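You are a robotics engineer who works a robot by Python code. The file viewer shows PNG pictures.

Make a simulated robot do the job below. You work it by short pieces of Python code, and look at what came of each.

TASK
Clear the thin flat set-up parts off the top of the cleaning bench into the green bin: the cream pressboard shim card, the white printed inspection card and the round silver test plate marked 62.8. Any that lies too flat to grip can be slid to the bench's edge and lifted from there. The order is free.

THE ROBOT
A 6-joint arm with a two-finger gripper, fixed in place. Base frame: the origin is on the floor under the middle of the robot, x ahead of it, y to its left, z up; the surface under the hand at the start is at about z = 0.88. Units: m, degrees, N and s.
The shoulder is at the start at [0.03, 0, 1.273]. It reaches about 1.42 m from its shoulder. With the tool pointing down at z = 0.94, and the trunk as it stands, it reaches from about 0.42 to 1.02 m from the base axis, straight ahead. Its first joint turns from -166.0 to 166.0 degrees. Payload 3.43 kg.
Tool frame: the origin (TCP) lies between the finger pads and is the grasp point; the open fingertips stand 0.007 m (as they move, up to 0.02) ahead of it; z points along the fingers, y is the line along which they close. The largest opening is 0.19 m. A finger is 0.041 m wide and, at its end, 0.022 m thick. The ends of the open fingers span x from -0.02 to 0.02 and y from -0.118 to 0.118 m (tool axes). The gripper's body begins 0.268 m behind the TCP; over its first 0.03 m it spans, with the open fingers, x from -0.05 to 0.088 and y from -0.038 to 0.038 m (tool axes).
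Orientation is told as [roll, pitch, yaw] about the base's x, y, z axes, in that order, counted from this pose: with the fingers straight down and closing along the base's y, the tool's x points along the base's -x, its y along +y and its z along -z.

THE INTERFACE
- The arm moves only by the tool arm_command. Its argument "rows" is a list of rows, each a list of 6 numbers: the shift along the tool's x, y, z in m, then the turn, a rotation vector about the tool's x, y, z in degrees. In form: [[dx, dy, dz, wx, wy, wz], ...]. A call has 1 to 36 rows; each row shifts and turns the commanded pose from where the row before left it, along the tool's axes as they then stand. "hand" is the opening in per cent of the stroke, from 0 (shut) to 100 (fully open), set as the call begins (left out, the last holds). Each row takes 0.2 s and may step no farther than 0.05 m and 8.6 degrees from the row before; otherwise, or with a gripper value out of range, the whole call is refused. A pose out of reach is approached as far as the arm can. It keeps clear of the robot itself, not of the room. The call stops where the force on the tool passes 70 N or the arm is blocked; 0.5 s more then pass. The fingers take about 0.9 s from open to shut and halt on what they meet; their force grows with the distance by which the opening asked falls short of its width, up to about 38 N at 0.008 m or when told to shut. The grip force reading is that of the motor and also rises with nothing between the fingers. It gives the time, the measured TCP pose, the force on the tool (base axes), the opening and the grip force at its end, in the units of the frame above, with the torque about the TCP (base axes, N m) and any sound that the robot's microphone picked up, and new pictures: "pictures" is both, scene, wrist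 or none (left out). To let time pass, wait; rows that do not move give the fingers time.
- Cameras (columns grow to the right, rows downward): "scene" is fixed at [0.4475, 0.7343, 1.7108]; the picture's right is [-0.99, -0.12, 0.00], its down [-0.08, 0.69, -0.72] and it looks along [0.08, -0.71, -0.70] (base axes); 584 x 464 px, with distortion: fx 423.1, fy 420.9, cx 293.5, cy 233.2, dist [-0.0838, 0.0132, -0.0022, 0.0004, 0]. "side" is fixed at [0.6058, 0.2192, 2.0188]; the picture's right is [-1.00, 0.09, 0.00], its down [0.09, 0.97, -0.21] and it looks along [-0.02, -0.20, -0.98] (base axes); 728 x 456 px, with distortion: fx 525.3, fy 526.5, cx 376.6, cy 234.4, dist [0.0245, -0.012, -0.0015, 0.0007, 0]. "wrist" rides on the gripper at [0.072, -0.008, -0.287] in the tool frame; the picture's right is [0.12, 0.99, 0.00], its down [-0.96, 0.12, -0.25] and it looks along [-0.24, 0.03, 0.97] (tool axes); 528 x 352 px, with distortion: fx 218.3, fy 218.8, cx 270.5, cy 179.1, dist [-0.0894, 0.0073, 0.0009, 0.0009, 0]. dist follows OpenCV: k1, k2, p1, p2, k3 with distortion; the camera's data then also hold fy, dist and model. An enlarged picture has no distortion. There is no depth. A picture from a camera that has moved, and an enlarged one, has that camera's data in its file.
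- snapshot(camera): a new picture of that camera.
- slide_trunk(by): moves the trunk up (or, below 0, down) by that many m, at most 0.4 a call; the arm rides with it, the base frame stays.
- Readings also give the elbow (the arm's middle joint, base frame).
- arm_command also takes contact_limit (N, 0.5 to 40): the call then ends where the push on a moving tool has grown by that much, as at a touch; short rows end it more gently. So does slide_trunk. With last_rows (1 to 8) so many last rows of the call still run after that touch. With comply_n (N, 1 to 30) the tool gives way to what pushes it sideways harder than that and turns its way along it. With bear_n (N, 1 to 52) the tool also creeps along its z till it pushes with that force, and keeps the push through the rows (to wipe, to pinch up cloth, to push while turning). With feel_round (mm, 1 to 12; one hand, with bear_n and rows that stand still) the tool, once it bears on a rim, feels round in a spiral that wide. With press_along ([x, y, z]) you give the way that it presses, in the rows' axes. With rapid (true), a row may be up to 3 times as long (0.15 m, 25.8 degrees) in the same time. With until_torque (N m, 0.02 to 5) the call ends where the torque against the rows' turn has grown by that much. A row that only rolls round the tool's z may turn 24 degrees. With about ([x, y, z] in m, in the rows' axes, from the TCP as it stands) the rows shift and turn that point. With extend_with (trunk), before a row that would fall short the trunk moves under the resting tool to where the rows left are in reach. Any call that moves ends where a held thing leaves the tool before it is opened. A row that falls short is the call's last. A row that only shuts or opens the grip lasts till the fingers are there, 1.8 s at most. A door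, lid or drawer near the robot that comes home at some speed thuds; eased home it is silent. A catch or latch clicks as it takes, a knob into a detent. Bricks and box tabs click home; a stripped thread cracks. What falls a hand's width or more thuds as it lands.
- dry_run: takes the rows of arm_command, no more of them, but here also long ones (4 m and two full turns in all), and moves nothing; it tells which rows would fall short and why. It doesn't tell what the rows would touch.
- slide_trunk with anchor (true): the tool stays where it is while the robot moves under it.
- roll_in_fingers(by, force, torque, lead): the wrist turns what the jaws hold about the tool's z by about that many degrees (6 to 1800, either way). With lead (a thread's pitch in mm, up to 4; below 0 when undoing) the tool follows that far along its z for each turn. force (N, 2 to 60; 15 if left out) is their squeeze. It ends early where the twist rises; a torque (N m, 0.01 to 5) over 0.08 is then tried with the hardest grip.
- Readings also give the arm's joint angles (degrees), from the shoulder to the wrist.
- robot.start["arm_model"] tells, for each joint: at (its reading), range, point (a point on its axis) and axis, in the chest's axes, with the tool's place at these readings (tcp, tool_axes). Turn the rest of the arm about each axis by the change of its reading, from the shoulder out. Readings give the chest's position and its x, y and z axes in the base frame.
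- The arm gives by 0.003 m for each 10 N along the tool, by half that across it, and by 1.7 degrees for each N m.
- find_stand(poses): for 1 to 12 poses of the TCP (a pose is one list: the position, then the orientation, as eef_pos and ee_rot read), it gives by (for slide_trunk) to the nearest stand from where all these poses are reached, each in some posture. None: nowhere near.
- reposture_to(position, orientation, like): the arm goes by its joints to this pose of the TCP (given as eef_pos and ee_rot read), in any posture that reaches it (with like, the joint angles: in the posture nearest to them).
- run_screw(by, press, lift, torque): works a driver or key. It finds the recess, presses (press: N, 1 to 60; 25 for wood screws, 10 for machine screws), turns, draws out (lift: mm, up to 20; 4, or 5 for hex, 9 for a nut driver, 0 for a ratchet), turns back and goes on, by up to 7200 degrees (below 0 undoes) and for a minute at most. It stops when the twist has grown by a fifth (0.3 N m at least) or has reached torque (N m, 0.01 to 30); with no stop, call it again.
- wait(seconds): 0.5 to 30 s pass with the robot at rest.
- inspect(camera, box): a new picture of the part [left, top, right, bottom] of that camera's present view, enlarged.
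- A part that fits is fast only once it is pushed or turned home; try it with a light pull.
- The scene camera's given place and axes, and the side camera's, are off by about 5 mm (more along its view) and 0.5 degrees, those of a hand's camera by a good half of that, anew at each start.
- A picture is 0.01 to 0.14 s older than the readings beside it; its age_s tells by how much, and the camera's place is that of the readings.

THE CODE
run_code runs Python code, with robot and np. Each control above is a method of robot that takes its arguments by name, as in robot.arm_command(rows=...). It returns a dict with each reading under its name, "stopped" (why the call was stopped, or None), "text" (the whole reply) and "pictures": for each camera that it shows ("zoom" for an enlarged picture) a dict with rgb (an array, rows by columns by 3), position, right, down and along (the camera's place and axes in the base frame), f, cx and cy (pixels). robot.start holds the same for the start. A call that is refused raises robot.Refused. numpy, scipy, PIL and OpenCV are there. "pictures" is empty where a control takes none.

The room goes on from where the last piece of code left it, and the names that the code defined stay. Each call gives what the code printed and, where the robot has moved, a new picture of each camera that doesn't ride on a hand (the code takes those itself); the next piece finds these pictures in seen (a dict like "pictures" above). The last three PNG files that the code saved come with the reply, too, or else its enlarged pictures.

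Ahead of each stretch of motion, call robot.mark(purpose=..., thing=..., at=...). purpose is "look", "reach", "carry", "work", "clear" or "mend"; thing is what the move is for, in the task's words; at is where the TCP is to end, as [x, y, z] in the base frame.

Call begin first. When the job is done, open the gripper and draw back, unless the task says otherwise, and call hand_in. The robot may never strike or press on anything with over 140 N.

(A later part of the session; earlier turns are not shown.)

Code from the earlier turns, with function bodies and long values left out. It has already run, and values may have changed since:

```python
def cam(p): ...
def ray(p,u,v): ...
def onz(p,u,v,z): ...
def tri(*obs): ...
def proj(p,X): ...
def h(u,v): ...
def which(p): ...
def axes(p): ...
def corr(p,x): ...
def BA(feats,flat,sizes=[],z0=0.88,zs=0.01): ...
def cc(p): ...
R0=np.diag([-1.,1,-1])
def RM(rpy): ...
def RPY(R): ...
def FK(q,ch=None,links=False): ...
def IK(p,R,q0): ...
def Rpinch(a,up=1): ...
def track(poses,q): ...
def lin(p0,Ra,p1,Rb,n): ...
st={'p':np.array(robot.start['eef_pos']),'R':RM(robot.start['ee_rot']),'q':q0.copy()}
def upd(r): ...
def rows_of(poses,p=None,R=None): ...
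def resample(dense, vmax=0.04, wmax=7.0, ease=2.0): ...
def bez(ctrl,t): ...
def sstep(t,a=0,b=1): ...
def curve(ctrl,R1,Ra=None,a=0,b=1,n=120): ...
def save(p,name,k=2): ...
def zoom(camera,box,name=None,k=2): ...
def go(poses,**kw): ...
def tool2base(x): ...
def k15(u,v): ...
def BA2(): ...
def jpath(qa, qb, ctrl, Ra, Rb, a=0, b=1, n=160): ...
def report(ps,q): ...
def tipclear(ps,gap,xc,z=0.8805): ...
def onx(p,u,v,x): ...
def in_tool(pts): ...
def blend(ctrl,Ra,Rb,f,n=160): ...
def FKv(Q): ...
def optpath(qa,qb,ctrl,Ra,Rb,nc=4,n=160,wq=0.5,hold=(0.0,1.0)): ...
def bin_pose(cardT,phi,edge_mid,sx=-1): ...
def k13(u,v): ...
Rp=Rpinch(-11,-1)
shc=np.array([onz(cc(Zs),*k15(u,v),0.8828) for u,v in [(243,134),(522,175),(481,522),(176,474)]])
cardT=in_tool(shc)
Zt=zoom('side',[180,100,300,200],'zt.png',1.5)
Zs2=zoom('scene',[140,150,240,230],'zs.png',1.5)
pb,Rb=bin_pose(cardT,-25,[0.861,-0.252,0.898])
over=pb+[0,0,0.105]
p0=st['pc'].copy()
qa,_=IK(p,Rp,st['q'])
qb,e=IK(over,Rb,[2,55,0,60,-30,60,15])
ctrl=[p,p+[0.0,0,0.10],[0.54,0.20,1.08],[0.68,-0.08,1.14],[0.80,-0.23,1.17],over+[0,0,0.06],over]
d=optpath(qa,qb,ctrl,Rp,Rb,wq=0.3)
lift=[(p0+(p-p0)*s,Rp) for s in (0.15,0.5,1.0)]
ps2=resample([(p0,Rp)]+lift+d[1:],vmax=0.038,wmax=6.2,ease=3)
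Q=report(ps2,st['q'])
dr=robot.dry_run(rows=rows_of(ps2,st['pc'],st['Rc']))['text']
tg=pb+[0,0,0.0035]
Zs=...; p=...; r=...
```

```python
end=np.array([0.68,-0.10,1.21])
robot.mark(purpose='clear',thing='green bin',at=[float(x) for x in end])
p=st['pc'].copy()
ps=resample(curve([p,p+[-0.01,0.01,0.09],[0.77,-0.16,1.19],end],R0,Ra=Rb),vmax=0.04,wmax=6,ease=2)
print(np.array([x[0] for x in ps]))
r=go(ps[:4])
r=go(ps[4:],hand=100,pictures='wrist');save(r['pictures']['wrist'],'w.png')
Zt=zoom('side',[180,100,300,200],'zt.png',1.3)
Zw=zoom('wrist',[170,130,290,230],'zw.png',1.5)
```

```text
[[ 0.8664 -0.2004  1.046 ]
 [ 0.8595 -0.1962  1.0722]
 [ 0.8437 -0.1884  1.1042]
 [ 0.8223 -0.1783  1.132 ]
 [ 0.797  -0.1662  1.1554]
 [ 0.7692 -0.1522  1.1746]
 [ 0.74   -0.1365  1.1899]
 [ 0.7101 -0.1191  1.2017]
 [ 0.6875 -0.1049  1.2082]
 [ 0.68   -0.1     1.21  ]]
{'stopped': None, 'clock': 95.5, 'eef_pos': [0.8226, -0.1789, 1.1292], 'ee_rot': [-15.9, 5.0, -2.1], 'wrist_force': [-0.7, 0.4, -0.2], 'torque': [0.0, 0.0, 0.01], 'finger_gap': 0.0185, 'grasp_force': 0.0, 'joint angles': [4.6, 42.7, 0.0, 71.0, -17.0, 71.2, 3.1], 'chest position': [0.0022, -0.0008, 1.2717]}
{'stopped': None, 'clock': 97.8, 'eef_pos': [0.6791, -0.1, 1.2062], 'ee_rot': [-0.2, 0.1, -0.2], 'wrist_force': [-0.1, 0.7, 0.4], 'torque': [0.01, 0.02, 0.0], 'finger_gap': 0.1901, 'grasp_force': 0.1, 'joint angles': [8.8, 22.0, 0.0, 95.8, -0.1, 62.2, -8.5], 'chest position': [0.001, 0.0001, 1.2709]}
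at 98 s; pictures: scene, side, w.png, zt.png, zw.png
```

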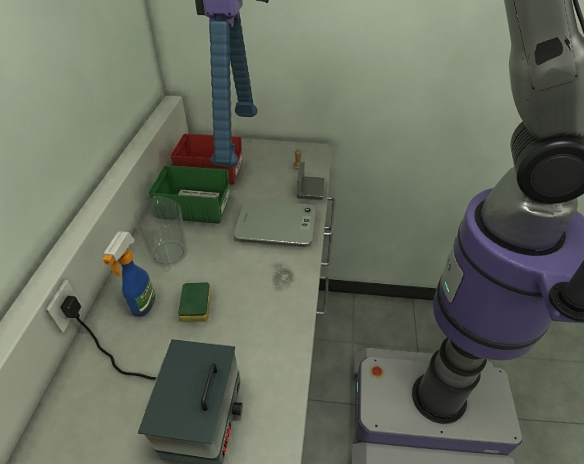

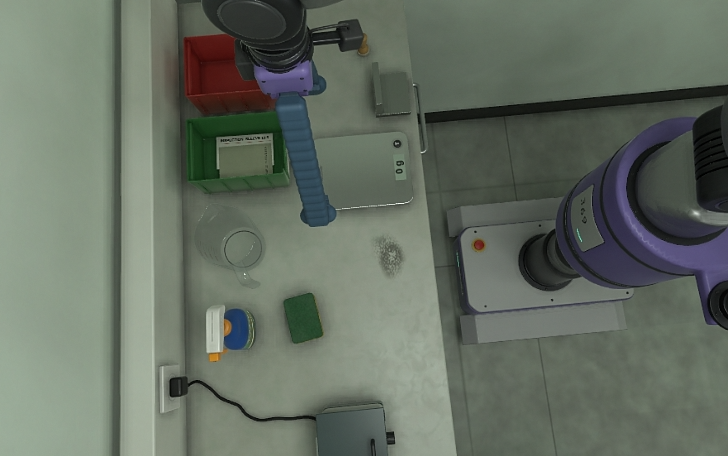

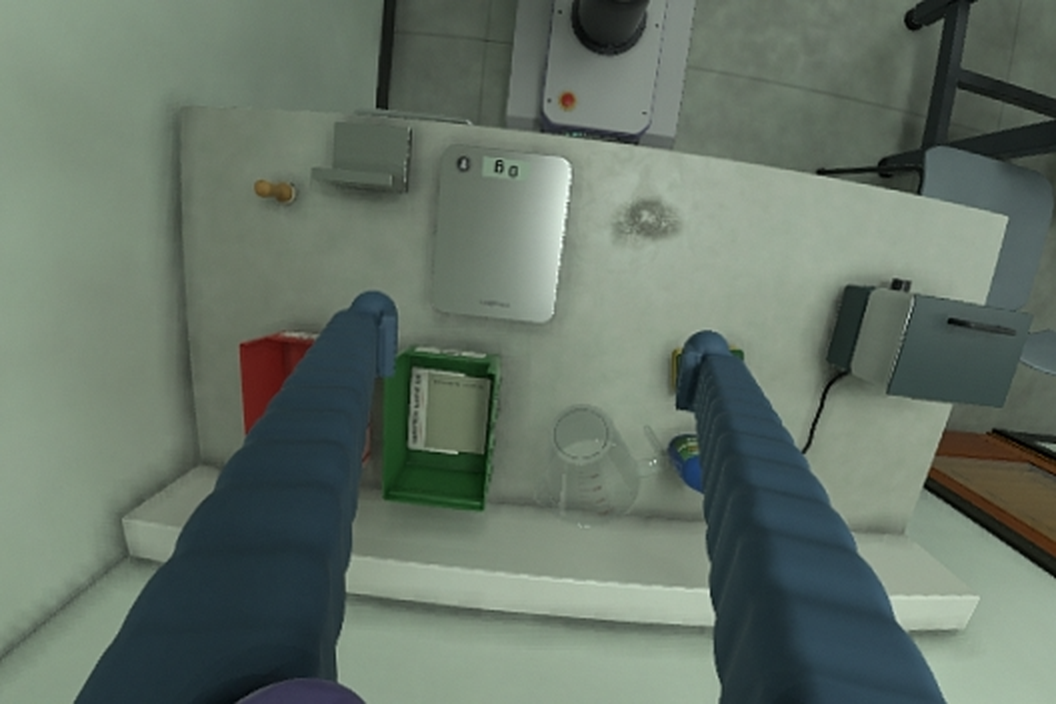

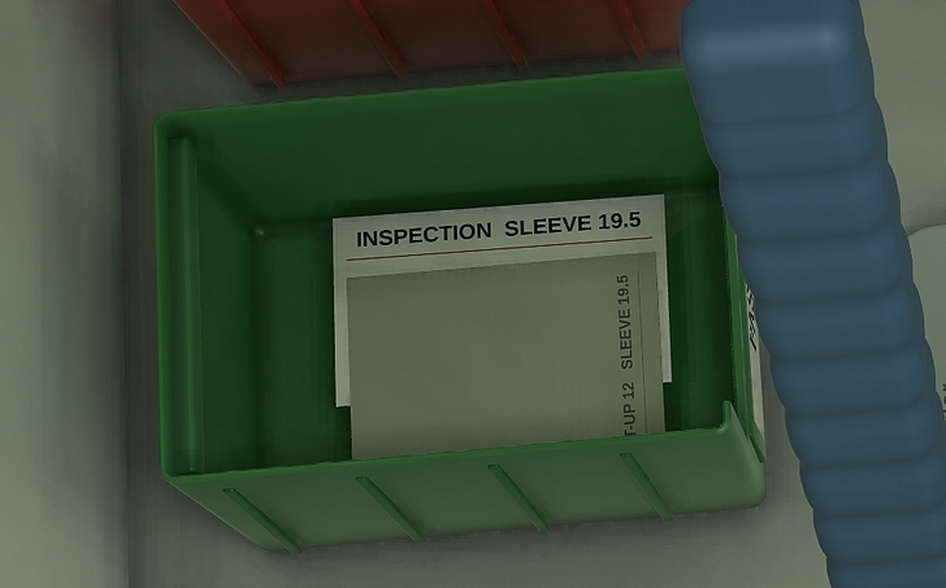

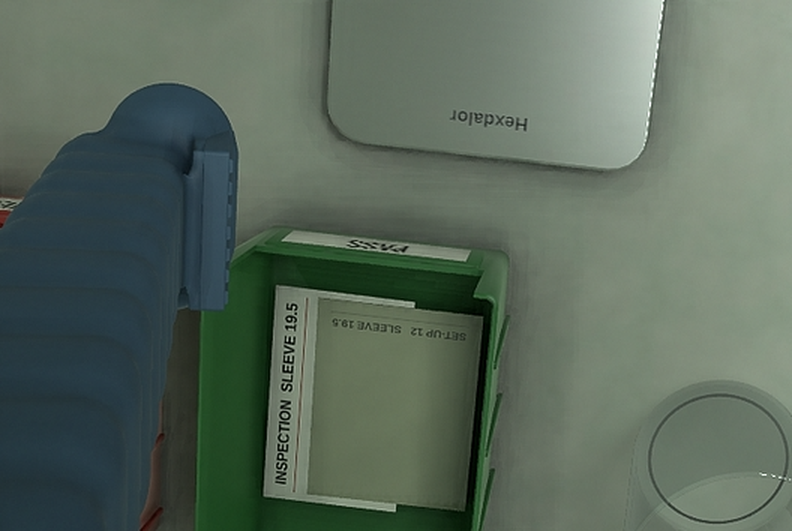

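Request:
hand_in()

```text
Handed in.
```

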